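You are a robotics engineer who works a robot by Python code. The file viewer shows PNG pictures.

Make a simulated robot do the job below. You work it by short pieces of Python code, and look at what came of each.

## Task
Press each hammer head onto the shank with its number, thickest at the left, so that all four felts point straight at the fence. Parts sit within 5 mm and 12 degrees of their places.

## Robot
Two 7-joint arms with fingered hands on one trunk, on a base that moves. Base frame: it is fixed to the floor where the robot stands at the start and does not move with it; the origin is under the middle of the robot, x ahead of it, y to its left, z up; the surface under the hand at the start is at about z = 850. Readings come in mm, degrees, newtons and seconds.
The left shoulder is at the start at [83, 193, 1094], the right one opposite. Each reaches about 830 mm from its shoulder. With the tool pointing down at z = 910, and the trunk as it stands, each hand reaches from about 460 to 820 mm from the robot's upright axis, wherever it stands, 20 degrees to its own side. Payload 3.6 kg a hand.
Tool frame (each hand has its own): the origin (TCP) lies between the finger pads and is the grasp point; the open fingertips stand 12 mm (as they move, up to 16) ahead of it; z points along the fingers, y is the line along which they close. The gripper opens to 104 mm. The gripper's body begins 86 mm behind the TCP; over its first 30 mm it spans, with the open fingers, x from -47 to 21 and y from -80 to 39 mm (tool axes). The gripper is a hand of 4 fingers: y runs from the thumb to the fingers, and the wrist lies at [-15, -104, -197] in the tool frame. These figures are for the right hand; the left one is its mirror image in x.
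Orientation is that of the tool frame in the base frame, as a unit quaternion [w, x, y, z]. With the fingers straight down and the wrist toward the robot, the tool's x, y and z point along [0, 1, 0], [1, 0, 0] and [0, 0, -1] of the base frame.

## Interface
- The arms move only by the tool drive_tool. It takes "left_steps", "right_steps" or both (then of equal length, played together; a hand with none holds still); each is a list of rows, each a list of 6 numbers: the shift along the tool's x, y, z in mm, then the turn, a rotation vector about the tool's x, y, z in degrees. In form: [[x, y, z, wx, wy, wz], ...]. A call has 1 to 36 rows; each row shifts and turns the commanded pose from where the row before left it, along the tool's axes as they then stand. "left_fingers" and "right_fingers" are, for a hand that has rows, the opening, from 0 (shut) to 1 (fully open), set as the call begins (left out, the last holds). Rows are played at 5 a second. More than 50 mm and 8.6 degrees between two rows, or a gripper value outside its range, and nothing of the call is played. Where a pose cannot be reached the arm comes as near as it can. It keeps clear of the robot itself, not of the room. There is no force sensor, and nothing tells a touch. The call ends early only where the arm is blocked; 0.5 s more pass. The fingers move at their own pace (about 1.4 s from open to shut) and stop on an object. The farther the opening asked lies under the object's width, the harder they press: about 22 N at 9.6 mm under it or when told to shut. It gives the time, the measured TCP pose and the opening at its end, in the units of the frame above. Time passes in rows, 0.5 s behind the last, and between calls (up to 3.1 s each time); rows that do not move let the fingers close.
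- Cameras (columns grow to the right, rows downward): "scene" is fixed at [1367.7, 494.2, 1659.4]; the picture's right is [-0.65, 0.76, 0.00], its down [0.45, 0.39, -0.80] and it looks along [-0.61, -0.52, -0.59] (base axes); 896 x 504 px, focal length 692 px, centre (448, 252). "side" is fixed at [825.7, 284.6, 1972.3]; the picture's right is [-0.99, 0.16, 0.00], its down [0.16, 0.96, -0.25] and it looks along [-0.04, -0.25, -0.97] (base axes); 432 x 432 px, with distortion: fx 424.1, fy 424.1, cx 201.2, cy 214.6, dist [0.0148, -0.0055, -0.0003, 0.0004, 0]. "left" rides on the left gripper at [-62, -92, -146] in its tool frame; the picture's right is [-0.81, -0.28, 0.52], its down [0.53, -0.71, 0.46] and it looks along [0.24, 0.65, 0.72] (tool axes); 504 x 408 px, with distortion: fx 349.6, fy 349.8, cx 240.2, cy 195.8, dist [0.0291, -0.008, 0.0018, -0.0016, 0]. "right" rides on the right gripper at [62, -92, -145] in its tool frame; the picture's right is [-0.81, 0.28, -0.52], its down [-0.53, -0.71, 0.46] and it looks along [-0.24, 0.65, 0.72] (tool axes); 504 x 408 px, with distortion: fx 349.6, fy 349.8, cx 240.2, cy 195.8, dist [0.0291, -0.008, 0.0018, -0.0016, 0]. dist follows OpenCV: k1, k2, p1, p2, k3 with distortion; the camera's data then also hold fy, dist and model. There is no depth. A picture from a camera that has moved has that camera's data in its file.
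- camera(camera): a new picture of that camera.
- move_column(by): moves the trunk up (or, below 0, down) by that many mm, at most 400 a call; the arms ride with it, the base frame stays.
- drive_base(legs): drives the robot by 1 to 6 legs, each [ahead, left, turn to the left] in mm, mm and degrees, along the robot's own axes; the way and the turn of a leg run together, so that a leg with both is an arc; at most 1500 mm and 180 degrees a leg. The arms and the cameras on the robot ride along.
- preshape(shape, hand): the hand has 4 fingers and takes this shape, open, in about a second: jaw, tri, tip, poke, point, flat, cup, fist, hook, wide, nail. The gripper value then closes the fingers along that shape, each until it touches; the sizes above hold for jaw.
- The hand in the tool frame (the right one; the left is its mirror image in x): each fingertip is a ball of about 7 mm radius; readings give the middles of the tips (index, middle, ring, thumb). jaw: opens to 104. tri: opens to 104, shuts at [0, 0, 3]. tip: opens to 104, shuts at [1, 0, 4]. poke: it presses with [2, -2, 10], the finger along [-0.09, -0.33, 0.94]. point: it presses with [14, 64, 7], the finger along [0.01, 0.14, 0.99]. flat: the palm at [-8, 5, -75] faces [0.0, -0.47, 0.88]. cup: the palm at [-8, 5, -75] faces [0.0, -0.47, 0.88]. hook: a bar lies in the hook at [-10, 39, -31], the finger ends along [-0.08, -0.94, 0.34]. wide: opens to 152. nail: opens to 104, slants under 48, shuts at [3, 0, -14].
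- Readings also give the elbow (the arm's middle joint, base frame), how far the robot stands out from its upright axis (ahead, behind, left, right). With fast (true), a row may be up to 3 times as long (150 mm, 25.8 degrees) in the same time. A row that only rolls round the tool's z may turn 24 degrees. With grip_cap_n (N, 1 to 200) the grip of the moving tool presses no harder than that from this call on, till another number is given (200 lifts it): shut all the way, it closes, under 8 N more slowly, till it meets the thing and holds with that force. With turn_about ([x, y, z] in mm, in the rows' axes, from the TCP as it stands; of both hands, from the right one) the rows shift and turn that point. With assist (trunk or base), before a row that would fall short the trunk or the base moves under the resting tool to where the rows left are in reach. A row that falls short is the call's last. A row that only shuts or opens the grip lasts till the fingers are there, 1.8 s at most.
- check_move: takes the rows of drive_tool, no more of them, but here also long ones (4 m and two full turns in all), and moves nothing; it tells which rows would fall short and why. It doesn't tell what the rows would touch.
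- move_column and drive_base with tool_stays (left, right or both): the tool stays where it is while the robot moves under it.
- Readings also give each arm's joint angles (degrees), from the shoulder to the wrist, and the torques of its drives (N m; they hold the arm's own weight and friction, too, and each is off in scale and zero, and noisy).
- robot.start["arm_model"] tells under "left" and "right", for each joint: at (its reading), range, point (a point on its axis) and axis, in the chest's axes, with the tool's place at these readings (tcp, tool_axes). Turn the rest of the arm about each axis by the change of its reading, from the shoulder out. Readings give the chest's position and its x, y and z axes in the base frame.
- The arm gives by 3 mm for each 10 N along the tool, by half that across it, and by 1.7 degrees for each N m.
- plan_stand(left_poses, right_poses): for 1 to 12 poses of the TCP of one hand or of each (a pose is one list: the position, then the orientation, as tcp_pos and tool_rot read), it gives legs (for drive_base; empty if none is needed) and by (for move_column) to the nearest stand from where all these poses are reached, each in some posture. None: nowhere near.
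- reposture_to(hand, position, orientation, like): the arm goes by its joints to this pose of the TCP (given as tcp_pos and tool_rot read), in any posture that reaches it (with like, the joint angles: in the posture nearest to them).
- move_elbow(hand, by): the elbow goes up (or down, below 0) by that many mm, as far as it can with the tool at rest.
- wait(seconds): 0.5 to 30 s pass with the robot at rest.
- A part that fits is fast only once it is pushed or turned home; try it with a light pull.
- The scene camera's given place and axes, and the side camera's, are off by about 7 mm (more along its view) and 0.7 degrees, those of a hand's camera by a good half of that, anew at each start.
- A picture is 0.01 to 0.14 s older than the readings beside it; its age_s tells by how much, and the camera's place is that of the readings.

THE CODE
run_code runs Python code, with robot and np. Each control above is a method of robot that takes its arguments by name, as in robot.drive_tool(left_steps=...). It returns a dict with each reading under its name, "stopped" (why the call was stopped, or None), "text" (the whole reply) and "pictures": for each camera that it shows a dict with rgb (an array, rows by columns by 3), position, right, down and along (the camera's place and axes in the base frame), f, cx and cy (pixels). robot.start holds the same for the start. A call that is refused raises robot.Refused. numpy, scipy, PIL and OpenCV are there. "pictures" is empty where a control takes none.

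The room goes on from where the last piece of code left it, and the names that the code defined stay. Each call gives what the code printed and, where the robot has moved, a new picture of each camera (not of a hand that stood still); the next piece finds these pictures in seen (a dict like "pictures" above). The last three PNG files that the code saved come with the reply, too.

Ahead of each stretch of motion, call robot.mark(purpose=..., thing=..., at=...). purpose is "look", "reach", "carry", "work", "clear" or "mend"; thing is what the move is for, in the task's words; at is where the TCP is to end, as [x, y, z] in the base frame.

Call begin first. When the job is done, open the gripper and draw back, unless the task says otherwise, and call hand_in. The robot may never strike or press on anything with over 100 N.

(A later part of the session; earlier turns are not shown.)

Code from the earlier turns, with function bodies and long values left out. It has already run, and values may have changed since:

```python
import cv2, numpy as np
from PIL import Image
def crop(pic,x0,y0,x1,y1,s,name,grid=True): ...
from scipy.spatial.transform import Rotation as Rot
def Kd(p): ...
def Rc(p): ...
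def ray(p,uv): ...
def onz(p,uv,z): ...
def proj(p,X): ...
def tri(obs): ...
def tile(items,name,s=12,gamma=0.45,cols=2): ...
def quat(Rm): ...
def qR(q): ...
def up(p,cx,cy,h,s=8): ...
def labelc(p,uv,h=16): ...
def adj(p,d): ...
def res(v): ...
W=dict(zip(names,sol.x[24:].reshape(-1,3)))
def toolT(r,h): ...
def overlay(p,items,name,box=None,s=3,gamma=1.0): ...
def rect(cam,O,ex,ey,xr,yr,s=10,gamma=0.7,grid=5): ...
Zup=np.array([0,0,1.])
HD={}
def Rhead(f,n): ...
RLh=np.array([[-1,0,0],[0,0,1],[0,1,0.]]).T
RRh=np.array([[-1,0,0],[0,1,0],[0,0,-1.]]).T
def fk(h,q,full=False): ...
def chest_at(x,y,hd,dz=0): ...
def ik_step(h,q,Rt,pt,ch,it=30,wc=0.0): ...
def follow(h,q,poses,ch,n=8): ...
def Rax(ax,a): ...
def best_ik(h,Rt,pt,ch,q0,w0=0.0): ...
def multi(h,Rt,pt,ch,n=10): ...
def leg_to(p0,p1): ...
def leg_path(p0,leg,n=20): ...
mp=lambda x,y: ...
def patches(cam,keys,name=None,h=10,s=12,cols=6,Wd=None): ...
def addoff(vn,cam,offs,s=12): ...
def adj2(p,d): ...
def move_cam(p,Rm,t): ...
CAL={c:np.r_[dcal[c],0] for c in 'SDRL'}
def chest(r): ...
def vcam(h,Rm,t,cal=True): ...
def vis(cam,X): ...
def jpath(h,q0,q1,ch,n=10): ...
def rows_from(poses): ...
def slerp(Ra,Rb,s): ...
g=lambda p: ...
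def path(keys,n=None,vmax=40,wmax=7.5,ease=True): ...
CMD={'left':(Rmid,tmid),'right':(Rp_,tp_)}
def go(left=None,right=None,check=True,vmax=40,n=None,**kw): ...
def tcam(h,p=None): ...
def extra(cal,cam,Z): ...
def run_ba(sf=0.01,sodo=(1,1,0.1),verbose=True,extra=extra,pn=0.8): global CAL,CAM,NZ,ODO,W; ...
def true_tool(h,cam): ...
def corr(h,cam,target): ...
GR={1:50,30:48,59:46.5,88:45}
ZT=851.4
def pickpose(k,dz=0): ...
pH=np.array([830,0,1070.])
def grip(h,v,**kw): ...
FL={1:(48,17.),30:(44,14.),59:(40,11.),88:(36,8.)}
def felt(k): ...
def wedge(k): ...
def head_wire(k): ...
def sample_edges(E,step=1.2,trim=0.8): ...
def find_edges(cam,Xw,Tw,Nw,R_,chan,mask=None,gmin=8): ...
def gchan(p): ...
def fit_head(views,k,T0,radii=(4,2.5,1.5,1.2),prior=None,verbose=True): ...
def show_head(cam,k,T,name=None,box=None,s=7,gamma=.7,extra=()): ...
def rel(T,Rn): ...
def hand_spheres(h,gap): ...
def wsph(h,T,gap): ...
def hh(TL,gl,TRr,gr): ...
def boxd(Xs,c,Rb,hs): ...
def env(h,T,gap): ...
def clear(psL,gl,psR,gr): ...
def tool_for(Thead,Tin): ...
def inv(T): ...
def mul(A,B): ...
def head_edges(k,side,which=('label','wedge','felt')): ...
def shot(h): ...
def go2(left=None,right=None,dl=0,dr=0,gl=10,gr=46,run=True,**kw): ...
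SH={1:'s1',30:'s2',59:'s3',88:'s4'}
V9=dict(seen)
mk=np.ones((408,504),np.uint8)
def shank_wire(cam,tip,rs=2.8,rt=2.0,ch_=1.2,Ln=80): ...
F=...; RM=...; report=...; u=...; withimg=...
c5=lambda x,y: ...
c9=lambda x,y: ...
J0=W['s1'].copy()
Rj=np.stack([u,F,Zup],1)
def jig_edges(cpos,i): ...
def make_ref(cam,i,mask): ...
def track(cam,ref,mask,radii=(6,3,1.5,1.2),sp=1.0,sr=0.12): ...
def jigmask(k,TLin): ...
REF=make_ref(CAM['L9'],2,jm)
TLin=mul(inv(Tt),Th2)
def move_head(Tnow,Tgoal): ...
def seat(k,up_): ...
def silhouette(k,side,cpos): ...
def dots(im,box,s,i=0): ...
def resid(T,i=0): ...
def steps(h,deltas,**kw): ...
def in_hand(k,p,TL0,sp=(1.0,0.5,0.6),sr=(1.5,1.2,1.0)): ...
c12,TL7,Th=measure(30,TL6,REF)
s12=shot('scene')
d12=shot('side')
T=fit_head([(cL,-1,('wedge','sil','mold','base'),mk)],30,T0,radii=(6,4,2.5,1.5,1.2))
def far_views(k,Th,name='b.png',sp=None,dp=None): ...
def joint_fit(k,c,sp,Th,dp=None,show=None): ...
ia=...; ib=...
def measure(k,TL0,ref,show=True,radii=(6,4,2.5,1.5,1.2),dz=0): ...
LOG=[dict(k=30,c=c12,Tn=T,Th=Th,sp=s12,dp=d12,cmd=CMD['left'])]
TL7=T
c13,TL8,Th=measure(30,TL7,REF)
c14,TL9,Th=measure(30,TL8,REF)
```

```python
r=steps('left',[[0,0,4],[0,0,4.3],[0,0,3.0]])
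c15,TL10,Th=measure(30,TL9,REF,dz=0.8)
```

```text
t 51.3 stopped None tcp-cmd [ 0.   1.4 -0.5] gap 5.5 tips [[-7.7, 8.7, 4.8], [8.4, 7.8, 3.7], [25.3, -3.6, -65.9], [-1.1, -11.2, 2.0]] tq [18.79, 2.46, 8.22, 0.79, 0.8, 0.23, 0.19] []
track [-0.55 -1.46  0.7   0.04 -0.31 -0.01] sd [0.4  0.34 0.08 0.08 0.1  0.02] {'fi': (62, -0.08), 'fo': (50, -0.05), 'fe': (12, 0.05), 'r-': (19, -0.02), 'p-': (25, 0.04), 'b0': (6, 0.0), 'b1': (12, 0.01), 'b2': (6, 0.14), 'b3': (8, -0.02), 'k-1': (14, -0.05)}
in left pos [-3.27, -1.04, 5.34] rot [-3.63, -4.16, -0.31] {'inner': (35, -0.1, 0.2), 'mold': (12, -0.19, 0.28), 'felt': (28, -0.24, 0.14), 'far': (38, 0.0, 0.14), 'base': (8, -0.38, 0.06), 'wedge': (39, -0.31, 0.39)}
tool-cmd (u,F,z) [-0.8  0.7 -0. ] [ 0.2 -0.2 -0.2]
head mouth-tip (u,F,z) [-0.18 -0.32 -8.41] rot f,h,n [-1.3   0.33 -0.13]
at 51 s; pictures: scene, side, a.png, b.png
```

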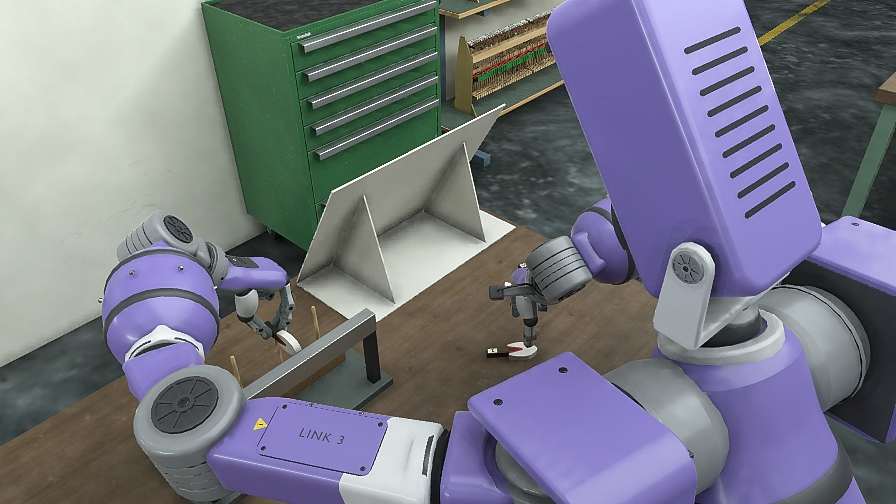

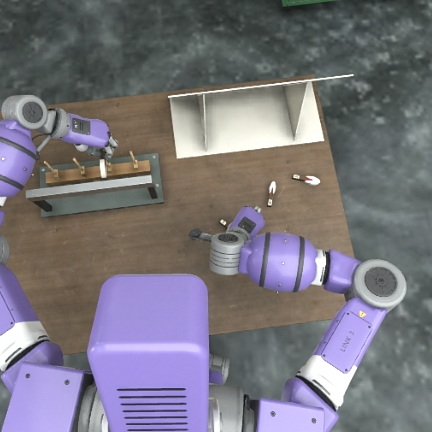

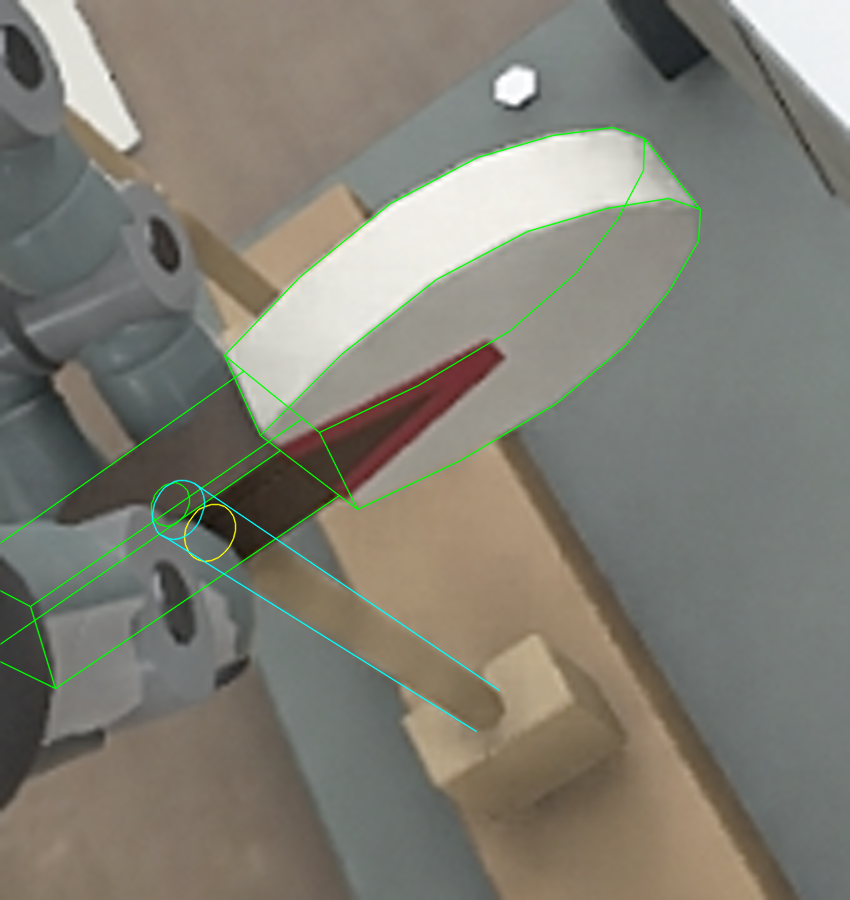

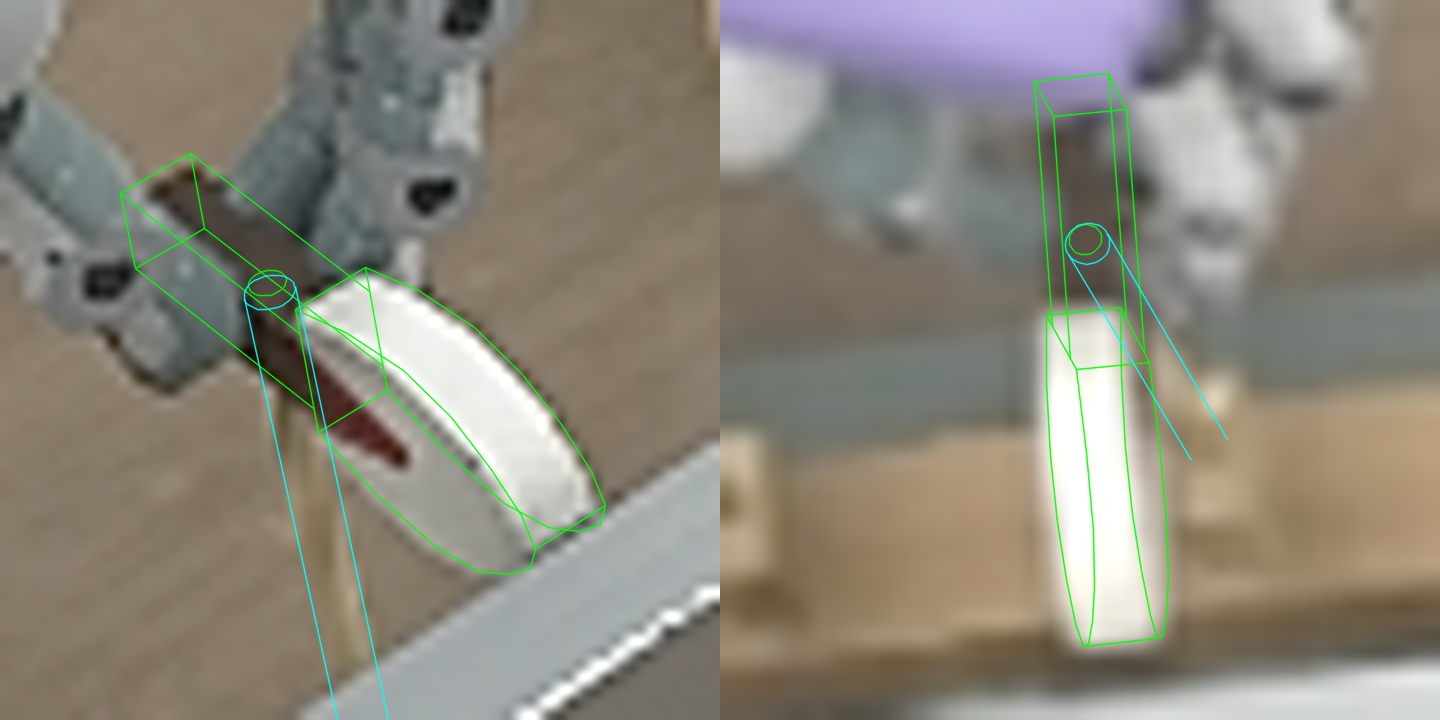

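```python
def on_table(k,p):
    """head k on the table, seen by the right camera; world pose under the hand's commanded pose"""
    cam=vcam('right',*CMD['right']); cam['rgb']=p['rgb']
    T0=(Rhead(HD[k]['f'],Zup),np.r_[(W['l%d'%k]+12*HD[k]['f'])[:2],ZT+5])
    pr=lambda R2,t2:np.r_[(t2-T0[1])/[4,4,0.7],np.degrees(Rot.from_matrix(R2@T0[0].T).as_rotvec())/[0.15,0.15,4]]
    T=fit_head([(cam,1,('label','wedge','sil','mold'),None)],k,T0,radii=(7,4,2.5,1.5,1.2),prior=pr)
    print('head',k,'offset',np.round(T[1]-T0[1],2),'rot',np.round(np.degrees(Rot.from_matrix(T[0]@T0[0].T).as_rotvec()),2),resid(T))
    return cam,T
INNER=False
pr_=shot('right'); cam,T1=on_table(1,pr_); show_head(cam,1,T1,'a.png')
Image.fromarray(rect(cam,T1[1]+5.1*T1[0][:,2],T1[0][:,0],T1[0][:,1],(-25,66),(-20,20),15)).save('b.png')
print(adj2(pr_,CAL['R'])['position']-cam['position'])
```

```text
fit n [185] med px 0.16 bias [0.45] sd [0.08 0.16 0.35 0.26 0.27 0.14]
head 1 offset [ 0.8  0.1 -0.3] rot [-0.   1.2 -1.3] {'label': (42, -0.69, 0.22), 'mold': (30, -0.34, 0.14), 'felt': (40, -0.42, 0.14), 'far': (30, -0.22, 0.24), 'wedge': (43, -0.48, 0.31)}
[-2.   0.2  0.5]
at 51 s; pictures: a.png, b.png
```

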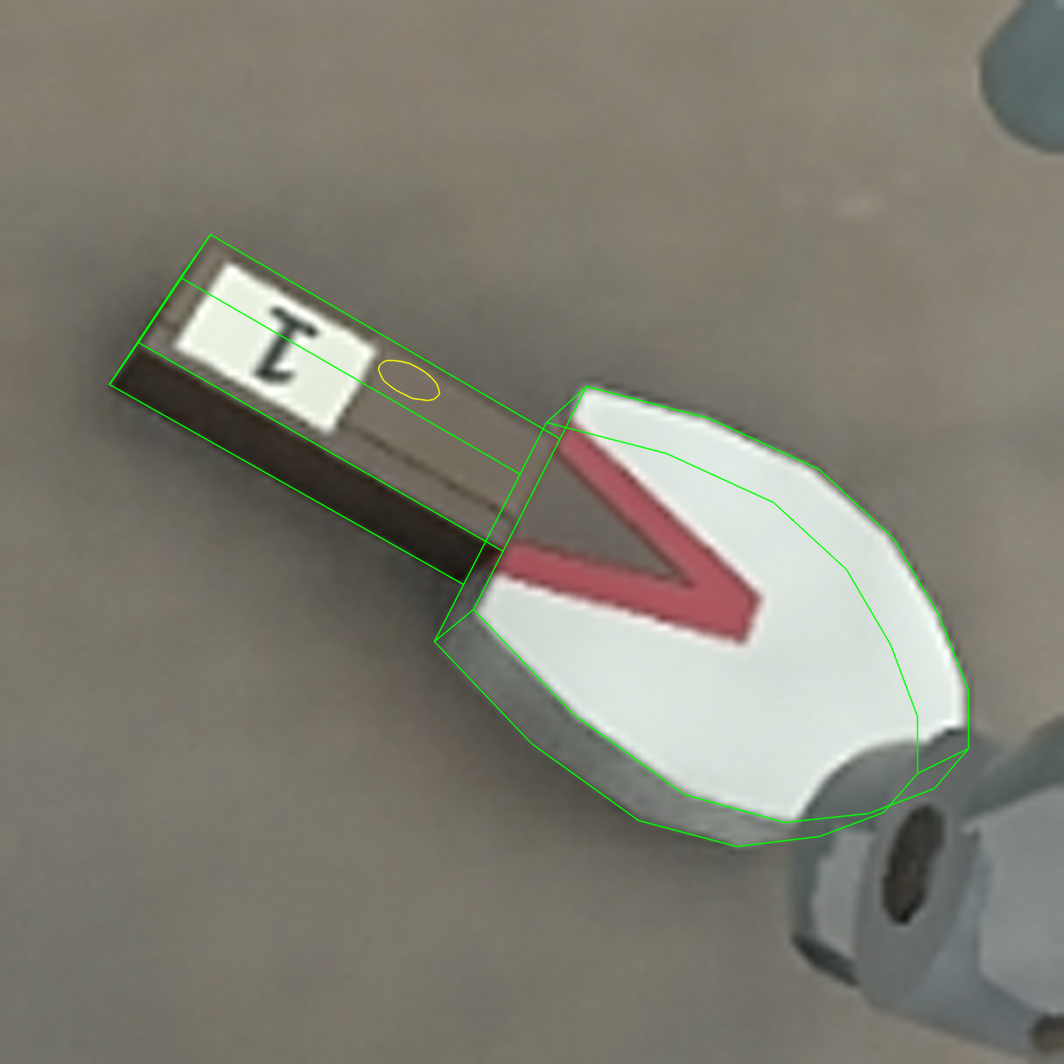

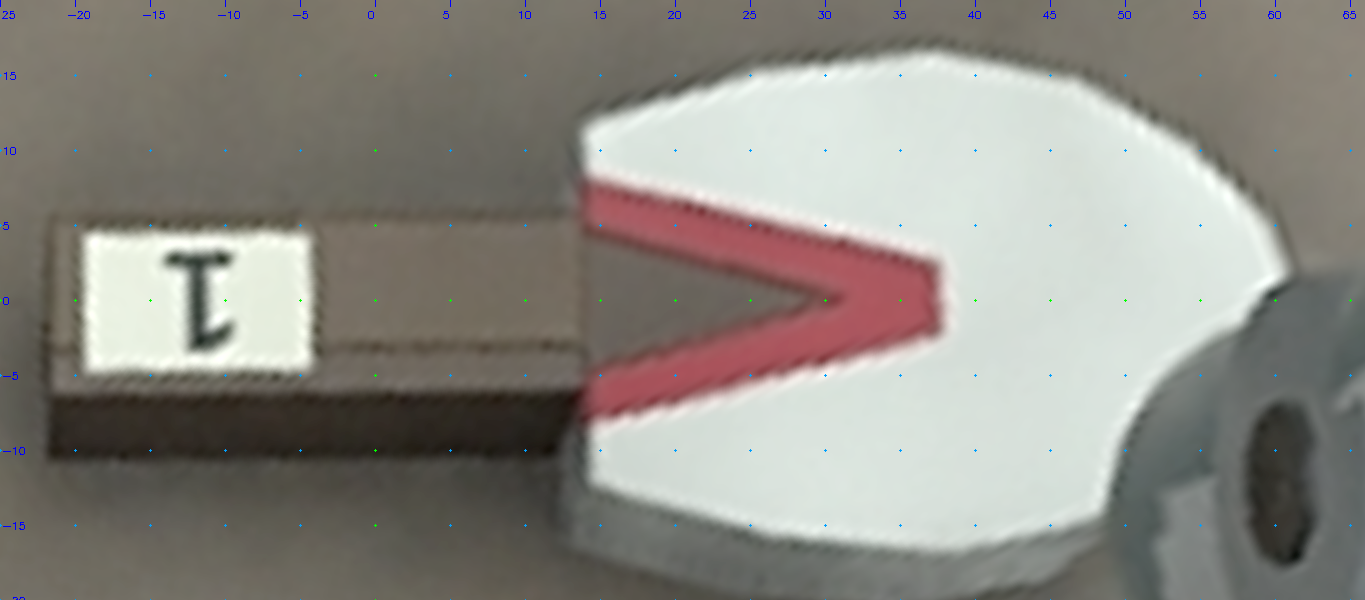

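```python
def pick_from(k,T,dz=0):
    f=T[0][:,0].copy(); f[2]=0; f/=np.linalg.norm(f)
    return Rhead(f,Zup)@RRh@Rax([1,0,0],-1.0), np.r_[(T[1]+(GR[k]-12)*f)[:2],ZT+10.0+dz]
pk=pick_from(1,T1); print(pk[1])
upL=(CMD['left'][0],CMD['left'][1]+[0,0,45])
robot.mark(purpose='clear',thing='hammer head 30',at=[float(x) for x in upL[1]])
r=go2([upL],[pk],dl=2,dr=1,gl=30,gr=52,left_fingers=0.3,right_fingers=0.48)
robot.mark(purpose='reach',thing='hammer head 1',at=[float(x) for x in pk[1]])
r=grip('right',0.25)
def in_right(k,T0=None):
    p=shot('right'); cR=tcam('right',p); T0=T0 or (RRh.T,np.array([GR[k]-12,0.5,6.0]))
    T=fit_head([(cR,1,('label','wedge','mold'),None)],k,T0,radii=(7,4,2.5,1.5,1.2)); print('in right',rel(T,RRh.T))
    show_head(cR,k,T,'c.png',s=5,extra=[('ball',cR,x,7,(255,0,0)) for x in r['right_fingertips']]); return T
TR=in_right(1)
```

```text
[686.9  66.2 861.4]
hand-hand [248, 248, 247, 246, 248, 252, 253]
left {'table': 134, 'fence': 55, 'easel': 127, 'shanks': 11}
right {'table': 0, 'fence': 144, 'easel': 182, 'shanks': 241}
rows 6 stopped None t 54.7 []
left tcp [ 994.6 -161.2 1039.3] cmd [ 994.2 -160.3 1040.6] rot err [-0.   0.  -0.1] gap 29.3 q [113.  49. -75.  61. 118. -83. -66.]
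   tips [[-8.5, 23.4, 4.4], [8.3, 22.6, 3.6], [25.4, -6.6, -55.8], [0.0, -22.7, 3.0]]
right tcp [687.2  65.6 862.7] cmd [686.9  66.2 861.4] rot err [ 0.1 -0.5  0. ] gap 49.6 q [ 102.   33. -101.  119.   37.  -98.  117.]
   tips [[8.3, 31.2, 3.8], [-9.2, 32.0, 4.2], [-25.3, -7.2, -55.2], [0.0, -32.0, 3.3]]
right grip t 56.0 gap 29.3 tips [[9.1, 22.0, 3.6], [-8.7, 21.7, 3.9], [-24.6, -6.2, -61.4], [0.2, -19.6, 1.7]] tcp [687.2, 65.6, 862.2] None
fit n [113] med px 0.08 bias [0.77] sd [0.11 0.22 0.35 0.31 0.45 0.29]
in right pos [37.26, 1.09, 7.08] rot [-0.11, 0.71, 2.41]
at 56 s; pictures: scene, right, left, side, c.png
```

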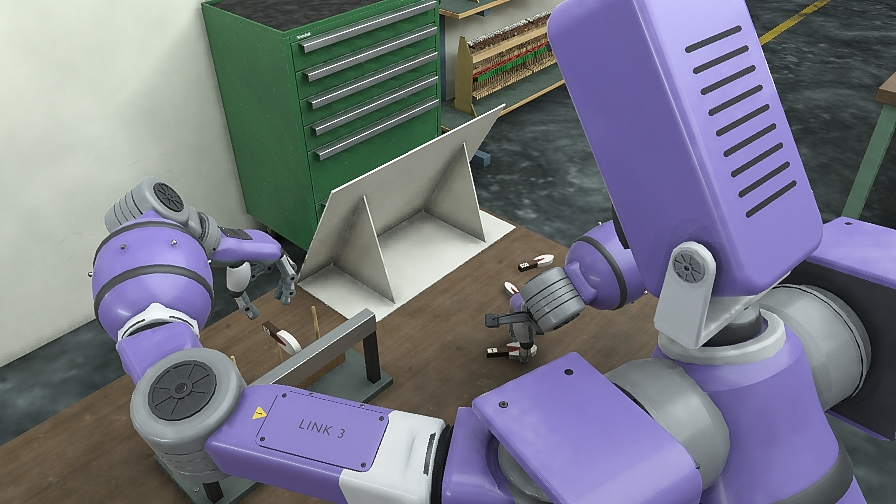

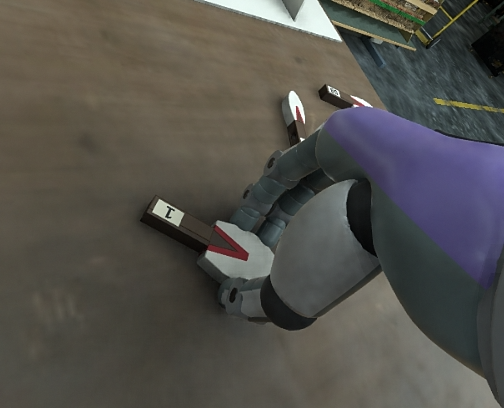

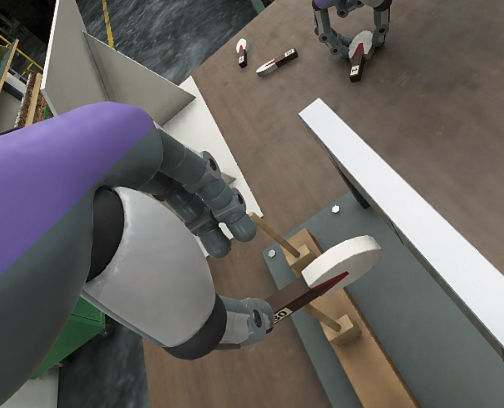

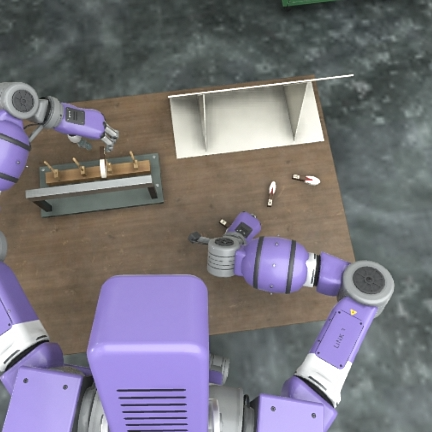

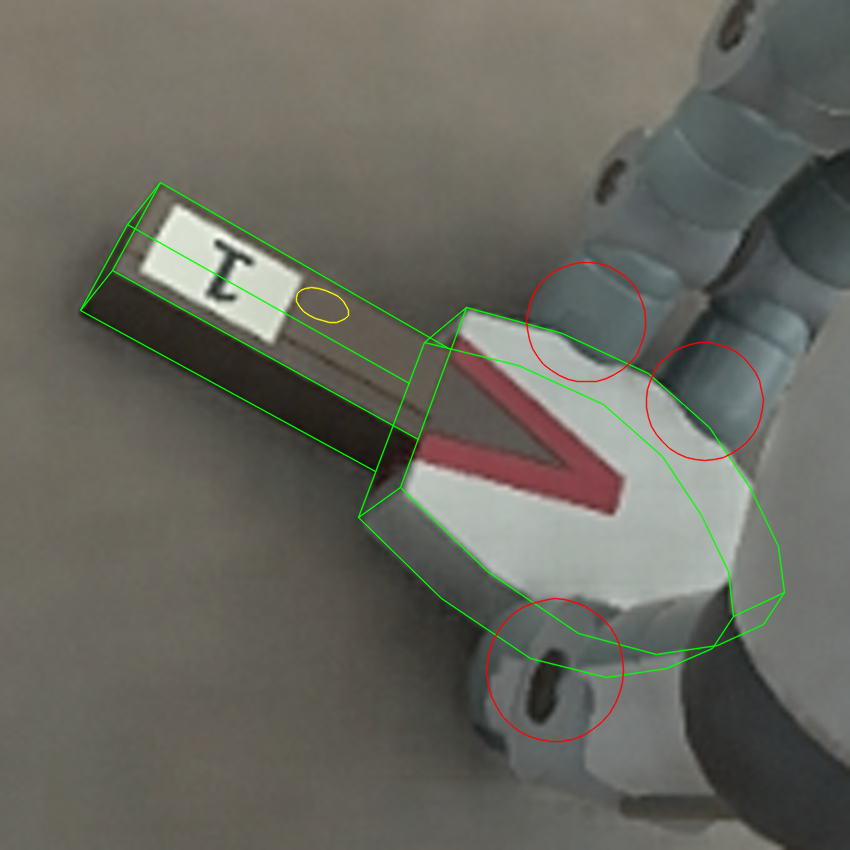

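```python
V16=dict(seen); CMD16=dict(CMD)
def to_handover(k,TR,mid,run=True):
    HR=tool_for((RM,pH),TR); R0_,t0=CMD['right']
    kr=[(slerp(R0_,HR[0],0.04),t0+[0,0,38])]+mid(R0_,HR[0])+[HR]
    preH=(RM@RLh,pH+[0,0,40]-11*F)
    kl=[(slerp(CMD['left'][0],preH[0],0.5),(CMD['left'][1]+preH[1])/2+[10,-10,25]),preH]
    nr=len(path([CMD['right']]+kr)); nl=len(path([CMD['left']]+kl))
    return go2(kl,kr,dl=max(0,nr-nl),gl=32,gr=2*FL[k][1]-3,run=run)
robot.mark(purpose='carry',thing='hammer head 1',at=[float(x) for x in tool_for((RM,pH),TR)[1]])
r=to_handover(1,TR,lambda Ra,Rb:[(slerp(Ra,Rb,0.5),np.array([735,60,1000.]))])
def see_handover(k,TR):
    global INNER
    INNER=False; TR=in_right(k,TR); INNER=True
    p=shot('left'); cL=tcam('left',p); TLp=mul(inv(CMD['left']),mul(CMD['right'],TR)); print('pred in left',rel(TLp,RLh.T))
    TL=fit_head([(cL,-1,('label','wedge','sil','mold','tail','base'),None)],k,(TLp[0],TLp[1]-[0,0,2]),radii=(6,4,2.5,1.5,1.2)); print('fit in left',rel(TL,RLh.T),resid(TL))
    box=(235,190,410,325); Image.fromarray(dots(show_head(cL,k,TL,None,box,6),box,6)).save('a.png'); return TR,TL
if r: TR,TL=see_handover(1,TR)
```

```text
hand-hand [253, 247, 243, 242, 243, 247, 253, 261, 270, 259, 228, 190, 147, 103, 59, 31, 20]
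left {'table': 179, 'fence': 66, 'easel': 78, 'shanks': 42}
right {'table': -1, 'fence': 111, 'easel': 119, 'shanks': 204}
rows 16 stopped None t 59.6 []
left tcp [ 831.1  -11.4 1109.1] cmd [ 829.6  -11.  1110. ] rot err [-0.1 -0.2  0.1] gap 29.3 q [122.  44. -78. 100. 108. -70. -17.]
   tips [[-8.5, 23.4, 4.4], [8.3, 22.6, 3.6], [25.4, -6.6, -55.8], [0.0, -22.7, 3.0]]
right tcp [ 823.9   37.2 1072.5] cmd [ 823.9   37.4 1072.7] rot err [ 0.1 -0.1  0.1] gap 28.8 q [ 92.  36. -60.  98. 115. -75. 129.]
   tips [[7.7, 21.9, 3.8], [-9.2, 21.0, 4.3], [-25.2, -3.7, -66.2], [-0.3, -21.1, 2.3]]
fit n [125] med px 0.09 bias [0.68] sd [0.1  0.22 0.36 0.34 0.5  0.32]
in right pos [36.81, 0.59, 8.71] rot [-0.5, -0.85, 1.52]
pred in left pos [-11.45, -1.63, 39.48] rot [-0.41, -1.55, -0.89]
fit n [227] med px 0.18 bias [0.11] sd [0.06 0.29 0.14 0.11 0.14 0.29]
fit in left pos [-9.86, -0.94, 35.86] rot [-0.75, -2.14, 0.91] {'inner': (36, 0.18, 0.28), 'label': (28, -0.18, 0.27), 'mold': (41, -0.13, 0.11), 'felt': (41, -0.12, 0.3), 'far': (30, 0.3, 0.25), 'base': (8, -0.15, 0.11), 'wedge': (43, -0.39, 0.29)}
at 60 s; pictures: scene, right, left, side, c.png, a.png
```

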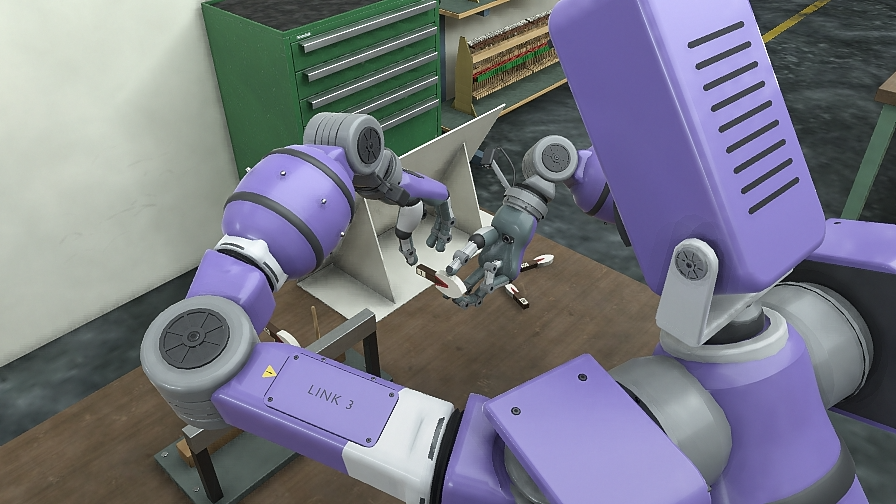

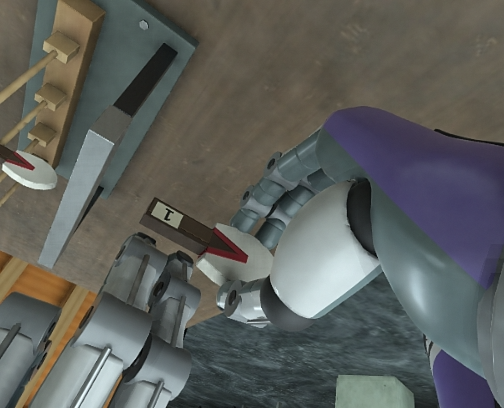

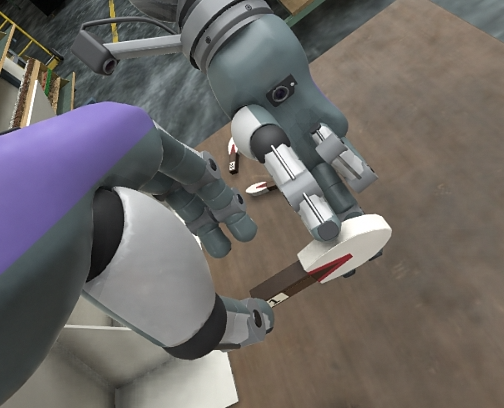

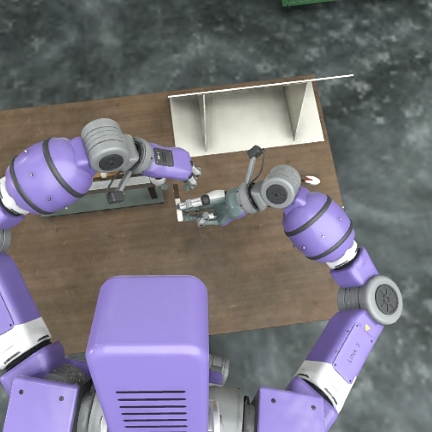

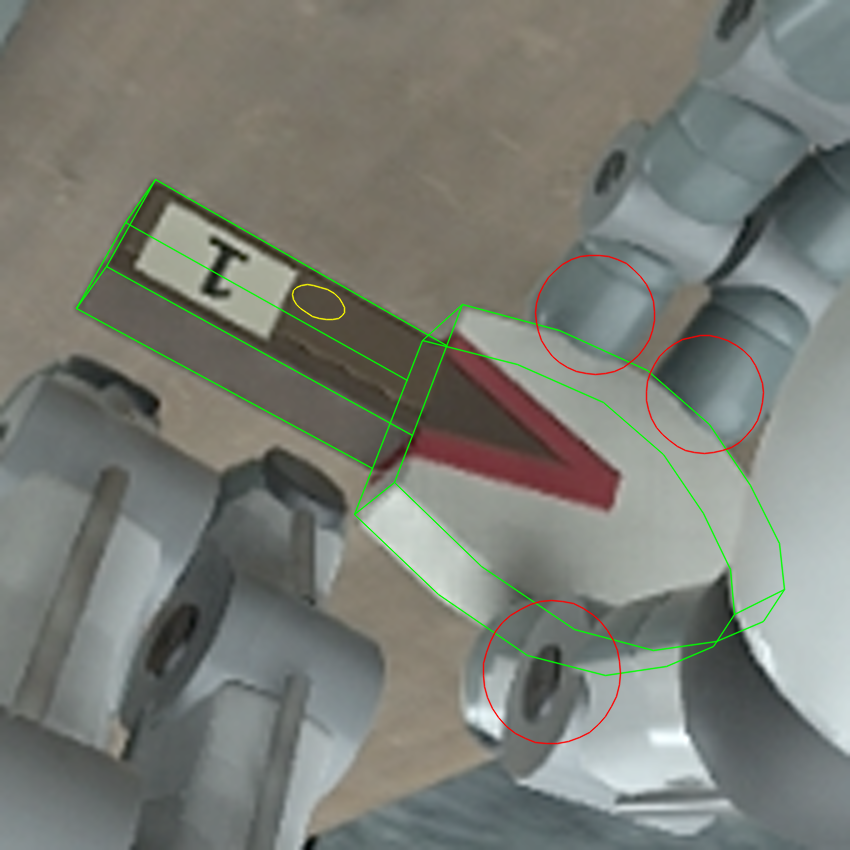

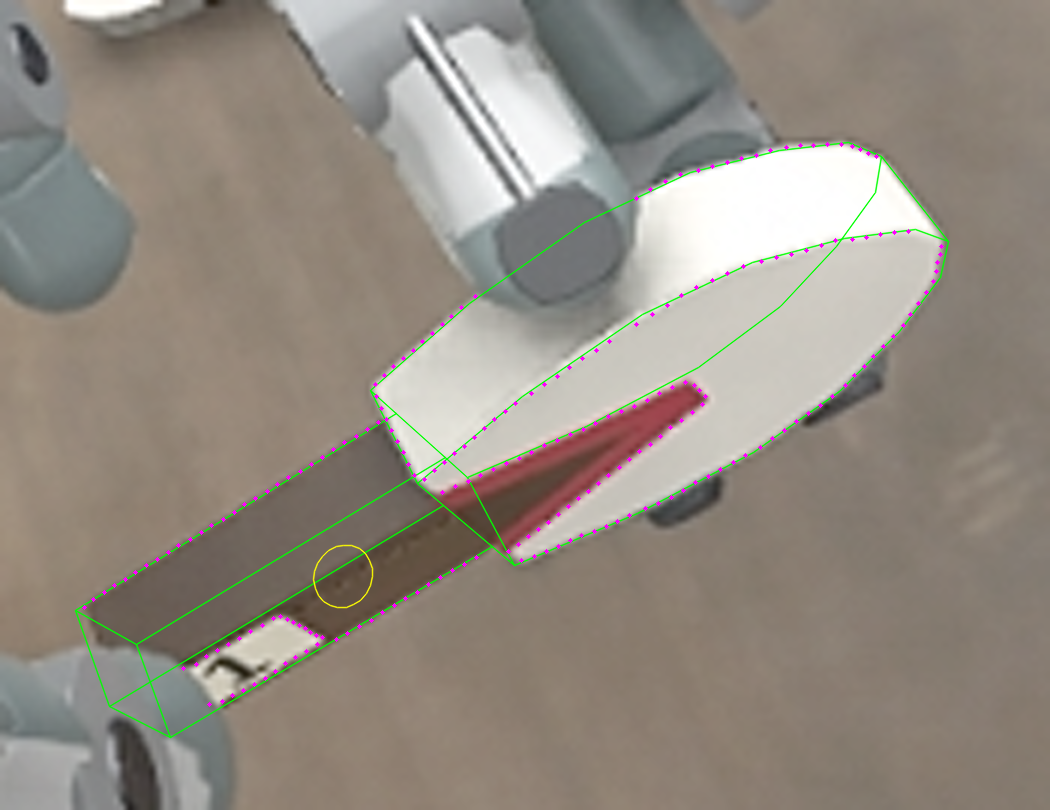

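```python
def take(k,TL,GOAL):
    d=TL[1]-GOAL+[0,-0.2,0.5]; tgt=(CMD['left'][0],CMD['left'][1]+CMD['left'][0]@d); print('move',d,'hand-hand',hh(tgt,30,CMD['right'],2*FL[k][1]-3))
    robot.mark(purpose='reach',thing='hammer head %d'%k,at=[float(x) for x in tgt[1]])
    rr=go(left=[tgt],n=4); m2=np.ones((408,504),np.uint8); m2[:,:222]=0
    cL=tcam('left',shot('left')); T=fit_head([(cL,-1,('label','wedge','sil','mold','base'),m2)],k,(TL[0],TL[1]-d),radii=(5,3,1.5,1.2)); print('before closing',rel(T,RLh.T))
    if np.abs(T[1]-GOAL).max()>2.5: print('off; not closed'); return rr,T
    rr=grip('left',0.0); cL=tcam('left',shot('left'))
    T0=(T[0]@Rax([0,1,0],-1.5),T[1]); pr=lambda R2,t2:np.r_[(t2-T0[1])/[1.5,0.7,0.7],np.degrees(Rot.from_matrix(T0[0].T@R2).as_rotvec())/[1.5,2,0.7]]
    T=fit_head([(cL,-1,('wedge','sil','mold','base'),mk)],k,T0,radii=(5,3,1.5,1.2),prior=pr); print('closed',rel(T,RLh.T))
    show_head(cL,k,T,'a.png',(190,160,400,330),5,extra=[('ball',cL,x,7,(255,0,0)) for x in rr['left_fingertips']]); return rr,T
r,TLc=take(1,TL,np.array([-0.7,-1.0,4.2]))
```

```text
move [-9.2 -0.1 32.2] hand-hand 8.47101576604355
rows 4 stopped None t 60.7 []
left tcp [ 830.    -2.7 1076.2] cmd [ 830.1   -1.8 1077.8] rot err [-0.  -0.2 -0. ] gap 29.3 q [119.  45. -79. 104. 105. -66. -16.]
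   tips [[-8.5, 23.4, 4.4], [8.3, 22.6, 3.6], [25.4, -6.6, -55.8], [0.0, -22.7, 3.0]]
fit n [211] med px 0.22 bias [0.1] sd [0.07 0.21 0.12 0.12 0.14 0.25]
before closing pos [-1.21, -1.14, 3.89] rot [-0.31, -2.39, 0.95]
left grip t 62.4 gap 4.8 tips [[-9.0, 9.9, 3.7], [8.2, 11.3, 4.6], [24.5, -6.6, -60.0], [-0.3, -8.9, 2.8]] tcp [830.0, -2.7, 1076.4] None
fit n [176] med px 0.28 bias [0.08] sd [0.06 0.36 0.21 0.12 0.21 0.37]
closed pos [-0.94, 0.04, 3.65] rot [-0.99, -1.1, 1.82]
at 62 s; pictures: scene, left, side, a.png
```

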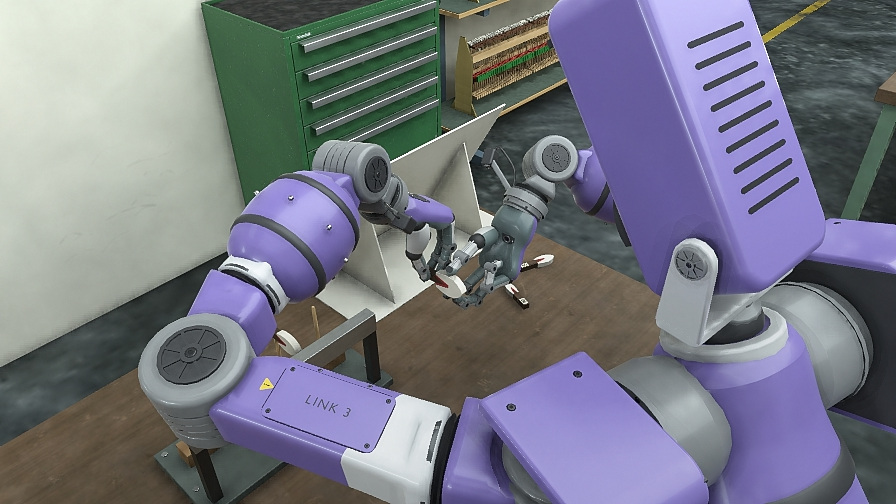

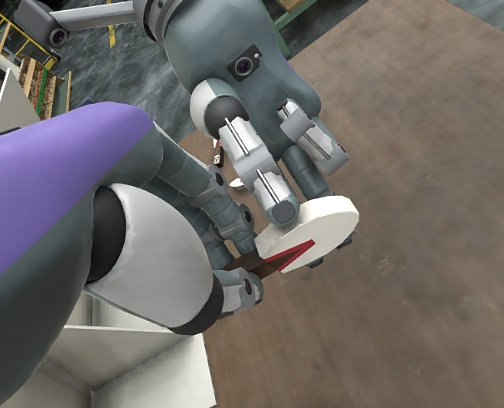

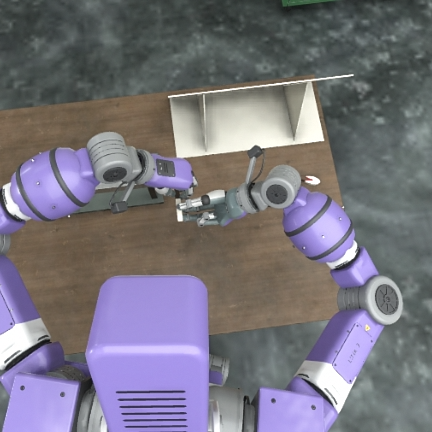

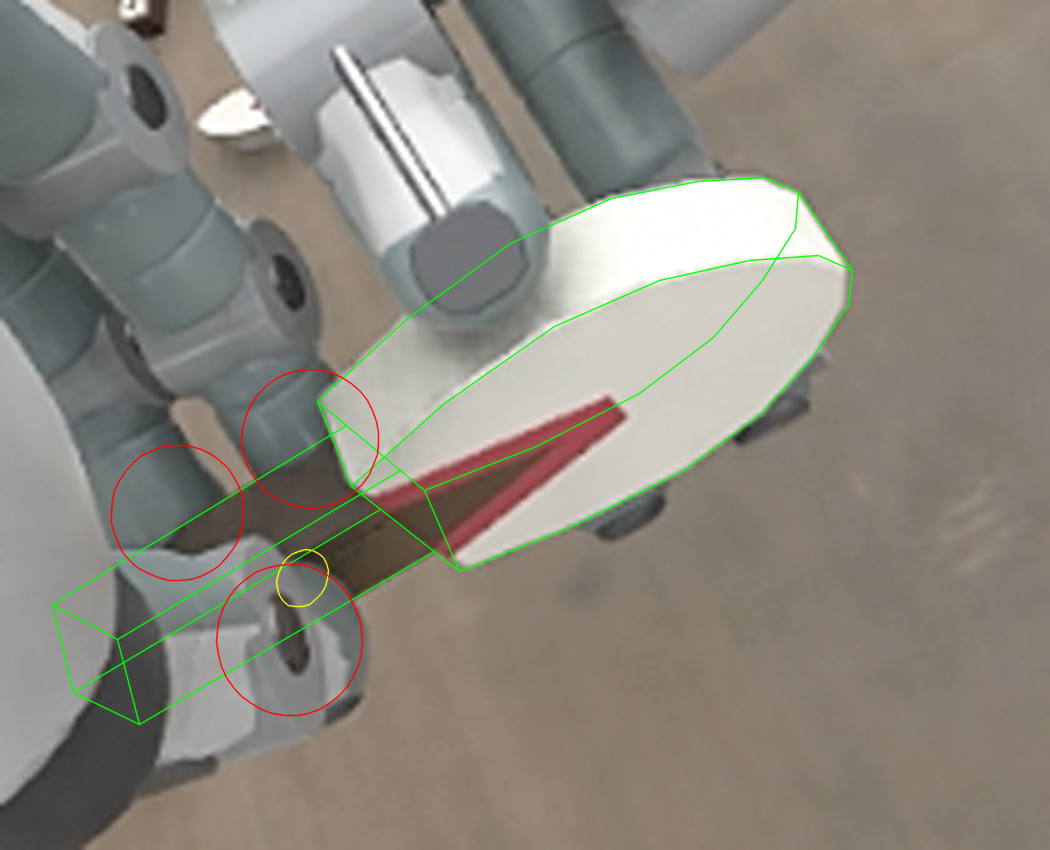

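```python
def to_shank(k,TLc,kr_fn,rf,run=True):
    hov=tool_for(seat(k,21),TLc); hov=(hov[0],hov[1]+[0.6,-1.0,-1.0])
    kl=[(slerp(CMD['left'][0],hov[0],0.8),hov[1]+[-15,14,36]),hov]
    back=(CMD['right'][0],CMD['right'][1]-40*u+8*F)
    robot.mark(purpose='carry',thing='hammer head %d'%k,at=[float(x) for x in tool_for(seat(k,-9),TLc)[1]])
    return go2(kl,[back]+kr_fn(back),dl=4,dr=2,run=run,right_fingers=rf)
pp=pickpose(59,50)
r=to_shank(1,TLc,lambda b:[(slerp(b[0],pp[0],0.6),np.array([580,10,1000.])),pp],0.48)
def hover_look(k,TLc):
    global INNER
    INNER=True; p=shot('left'); cL=tcam('left',p)
    pr=lambda R2,t2:np.r_[(t2-TLc[1])/[1.5,0.7,0.7],np.degrees(Rot.from_matrix(TLc[0].T@R2).as_rotvec())/[1.5,2,1]]
    T=fit_head([(cL,-1,('wedge','sil','mold','base'),mk)],k,TLc,radii=(6,4,2.5,1.5,1.2),prior=pr); print('in left',rel(T,RLh.T),resid(T))
    box=(210,180,385,360); Image.fromarray(dots(show_head(cL,k,T,None,box,5),box,5)).save('a.png'); return p,T
if r: pH1,TL1=hover_look(1,TLc)
```

```text
hand-hand [8, 8, 8, 15, 27, 62, 113, 158, 197, 232, 262, 283, 298, 312, 313, 314, 316, 318, 320, 324, 330, 336, 339]
left {'table': 160, 'fence': 58, 'easel': 35, 'shanks': 21}
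right {'table': 50, 'fence': 108, 'easel': 57, 'shanks': 203}
rows 22 stopped None t 68.3 []
left tcp [ 926.2 -155.8 1021.4] cmd [ 925.7 -155.8 1022.2] rot err [-0.1 -0.1  0.2] gap 5.1 q [112.  42. -78.  62. 115. -77. -56.]
   tips [[-7.9, 10.3, 3.0], [7.9, 9.9, 2.8], [25.3, -4.1, -66.5], [-0.3, -8.9, 2.8]]
right tcp [456.3 -44.1 910.4] cmd [456.3 -45.  911.7] rot err [-0.   0.  -0.1] gap 49.8 q [ 96.  50. -74.  83.  52. -59.  43.]
   tips [[9.0, 32.1, 3.8], [-7.9, 31.6, 4.0], [-24.7, -7.2, -54.6], [-0.1, -33.3, 3.1]]
fit n [179] med px 0.17 bias [0.13] sd [0.06 0.47 0.28 0.12 0.22 0.42]
in left pos [-0.26, 1.27, 5.73] rot [-2.66, -1.25, 1.09] {'inner': (37, 0.03, 0.25), 'mold': (14, -0.11, 0.55), 'felt': (41, -0.19, 0.14), 'far': (36, 0.05, 0.2), 'base': (8, -0.28, 0.06), 'wedge': (43, -0.46, 0.32)}
at 68 s; pictures: scene, right, left, side, a.png
```

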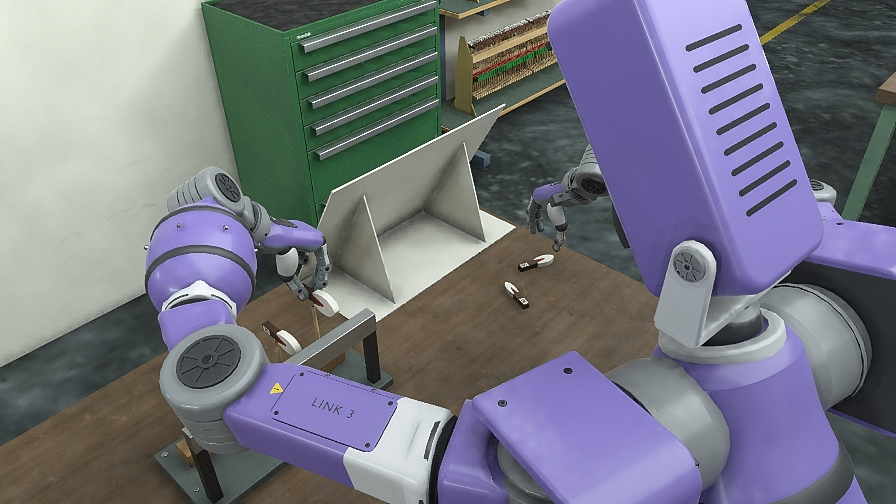

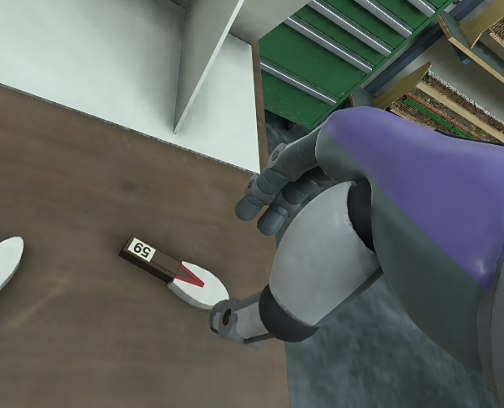

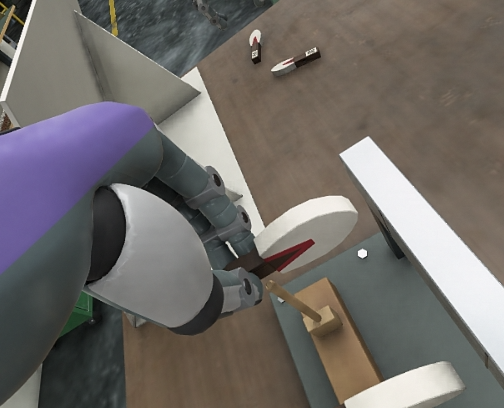

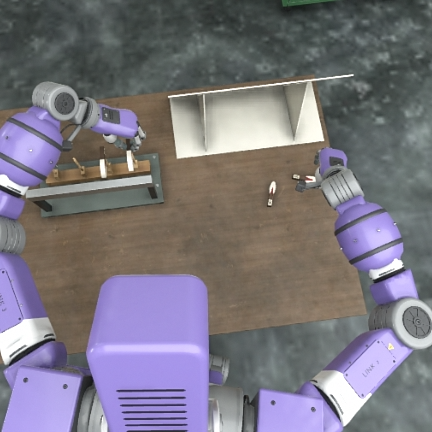

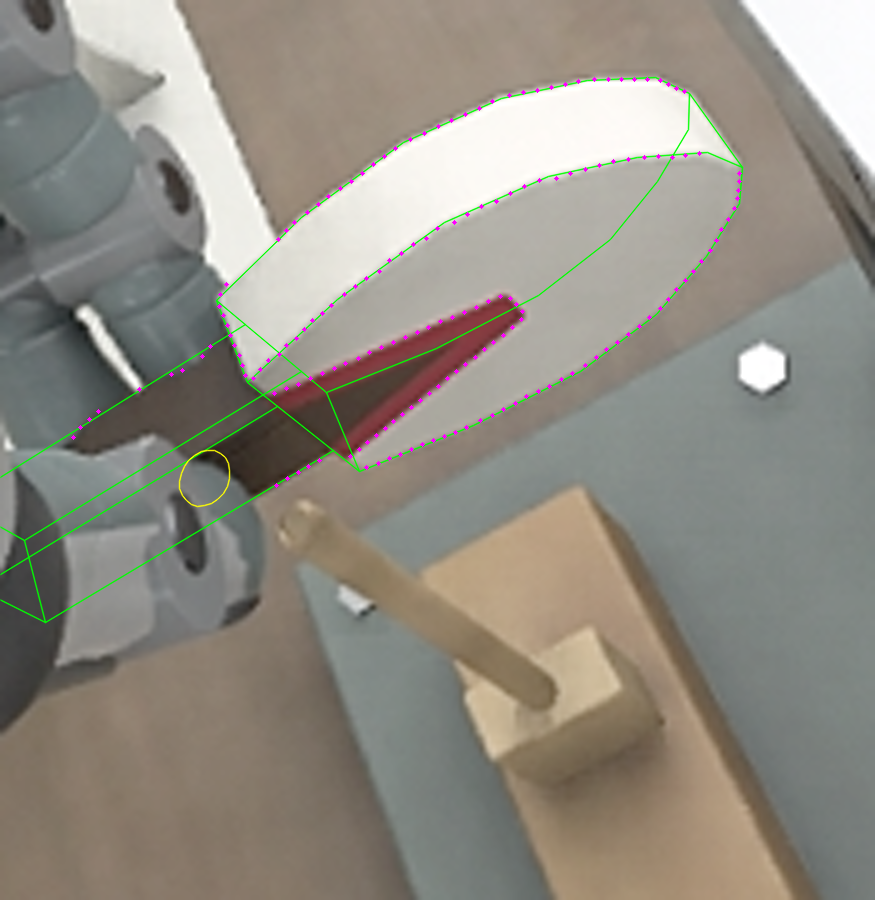

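```python
REF2=REF
def ref_for(cam,i):
    by={s['tag']:s for s in REF2}; out=[]
    for a,b,tag in jig_edges(cam['position'],i):
        if tag not in by: continue
        s=by[tag]; a,b=J0+Rj@a,J0+Rj@b; L=np.linalg.norm(b-a); d=(b-a)/L; X=a+np.outer(np.arange(1.2,L-1.1,1.5 if L<100 else 3),d)
        cc=(X-cam['position'])@Rc(cam).T; X=X[(cc[:,2]>50)&(np.hypot(cc[:,0],cc[:,1])<0.9*cc[:,2])]
        if len(X)>1 and tag!='r+': out.append(dict(s,X=X,d=d))
    return out
def locate(k,p,TLin):
    i=int(SH[k][1]); cam=adj2(p,CAL['L']); jm=jigmask(k,TLin)
    c=track(cam,ref_for(cam,i),jm); Tt=true_tool('left',c)
    print('tool-cmd',np.round(Rj.T@(Tt[1]-CMD['left'][1]),2),'tip px',np.round(proj(c,W[SH[k]]),2))
    uv=proj(c,W[SH[k]]); x,y=int(uv[0]),int(uv[1]); box=(x-11,y-11,x+19,y+19)
    u9=proj(CAM['L9'],W['s2']); x9,y9=int(u9[0]),int(u9[1]); b9=(x9-11,y9-11,x9+19,y9+19)
    Image.fromarray(np.hstack([overlay(c,[],None,box,16,.8),overlay(c,shank_wire(c,W[SH[k]],3,2.2,1.5),None,box,16,.8),overlay(CAM['L9'],shank_wire(CAM['L9'],W['s2'],3,2.2,1.5),None,b9,16,.8)])).save('a.png')
    return c,make_ref(c,i,jm)
cH,REF=locate(1,pH1,TL1)
def set_depth(T,y):
    c=tcam('left')['position']; v=T[1]-c; return T[0],T[1]+v*(y-T[1][1])/v[1]
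with np.printoptions(precision=2):
    for y in (TL1[1][1],0.6):
        Th=mul(true_tool('left',cH),set_depth(TL1,y)); report(Th,W['s1'],'y=%.1f'%y)
far_views(1,Th)
```

```text
track [ 0.33  1.8  -0.23 -0.17 -0.02  0.08] sd [0.17 0.22 0.14 0.05 0.05 0.03] {'fi': (40, -0.04), 'fo': (32, -0.02), 'fe': (12, 0.05), 'r-': (23, -0.01), 'p-': (29, 0.09), 'b0': (6, -0.08), 'b1': (13, 0.04), 'b2': (6, 0.15), 'b3': (8, -0.01), 'k1': (16, -0.01), 'k-1': (29, -0.05)}
tool-cmd [ 0.5 -0.1  0.3] tip px [268.5 284.4]
y=1.3 mouth-tip (u,F,z) [ 0.01 -1.58 18.26] rot f,h,n [-1.66 -0.4  -0.8 ]
y=0.6 mouth-tip (u,F,z) [ 0.71 -1.15 19.4 ] rot f,h,n [-1.66 -0.4  -0.8 ]
at 68 s; pictures: a.png, b.png
```

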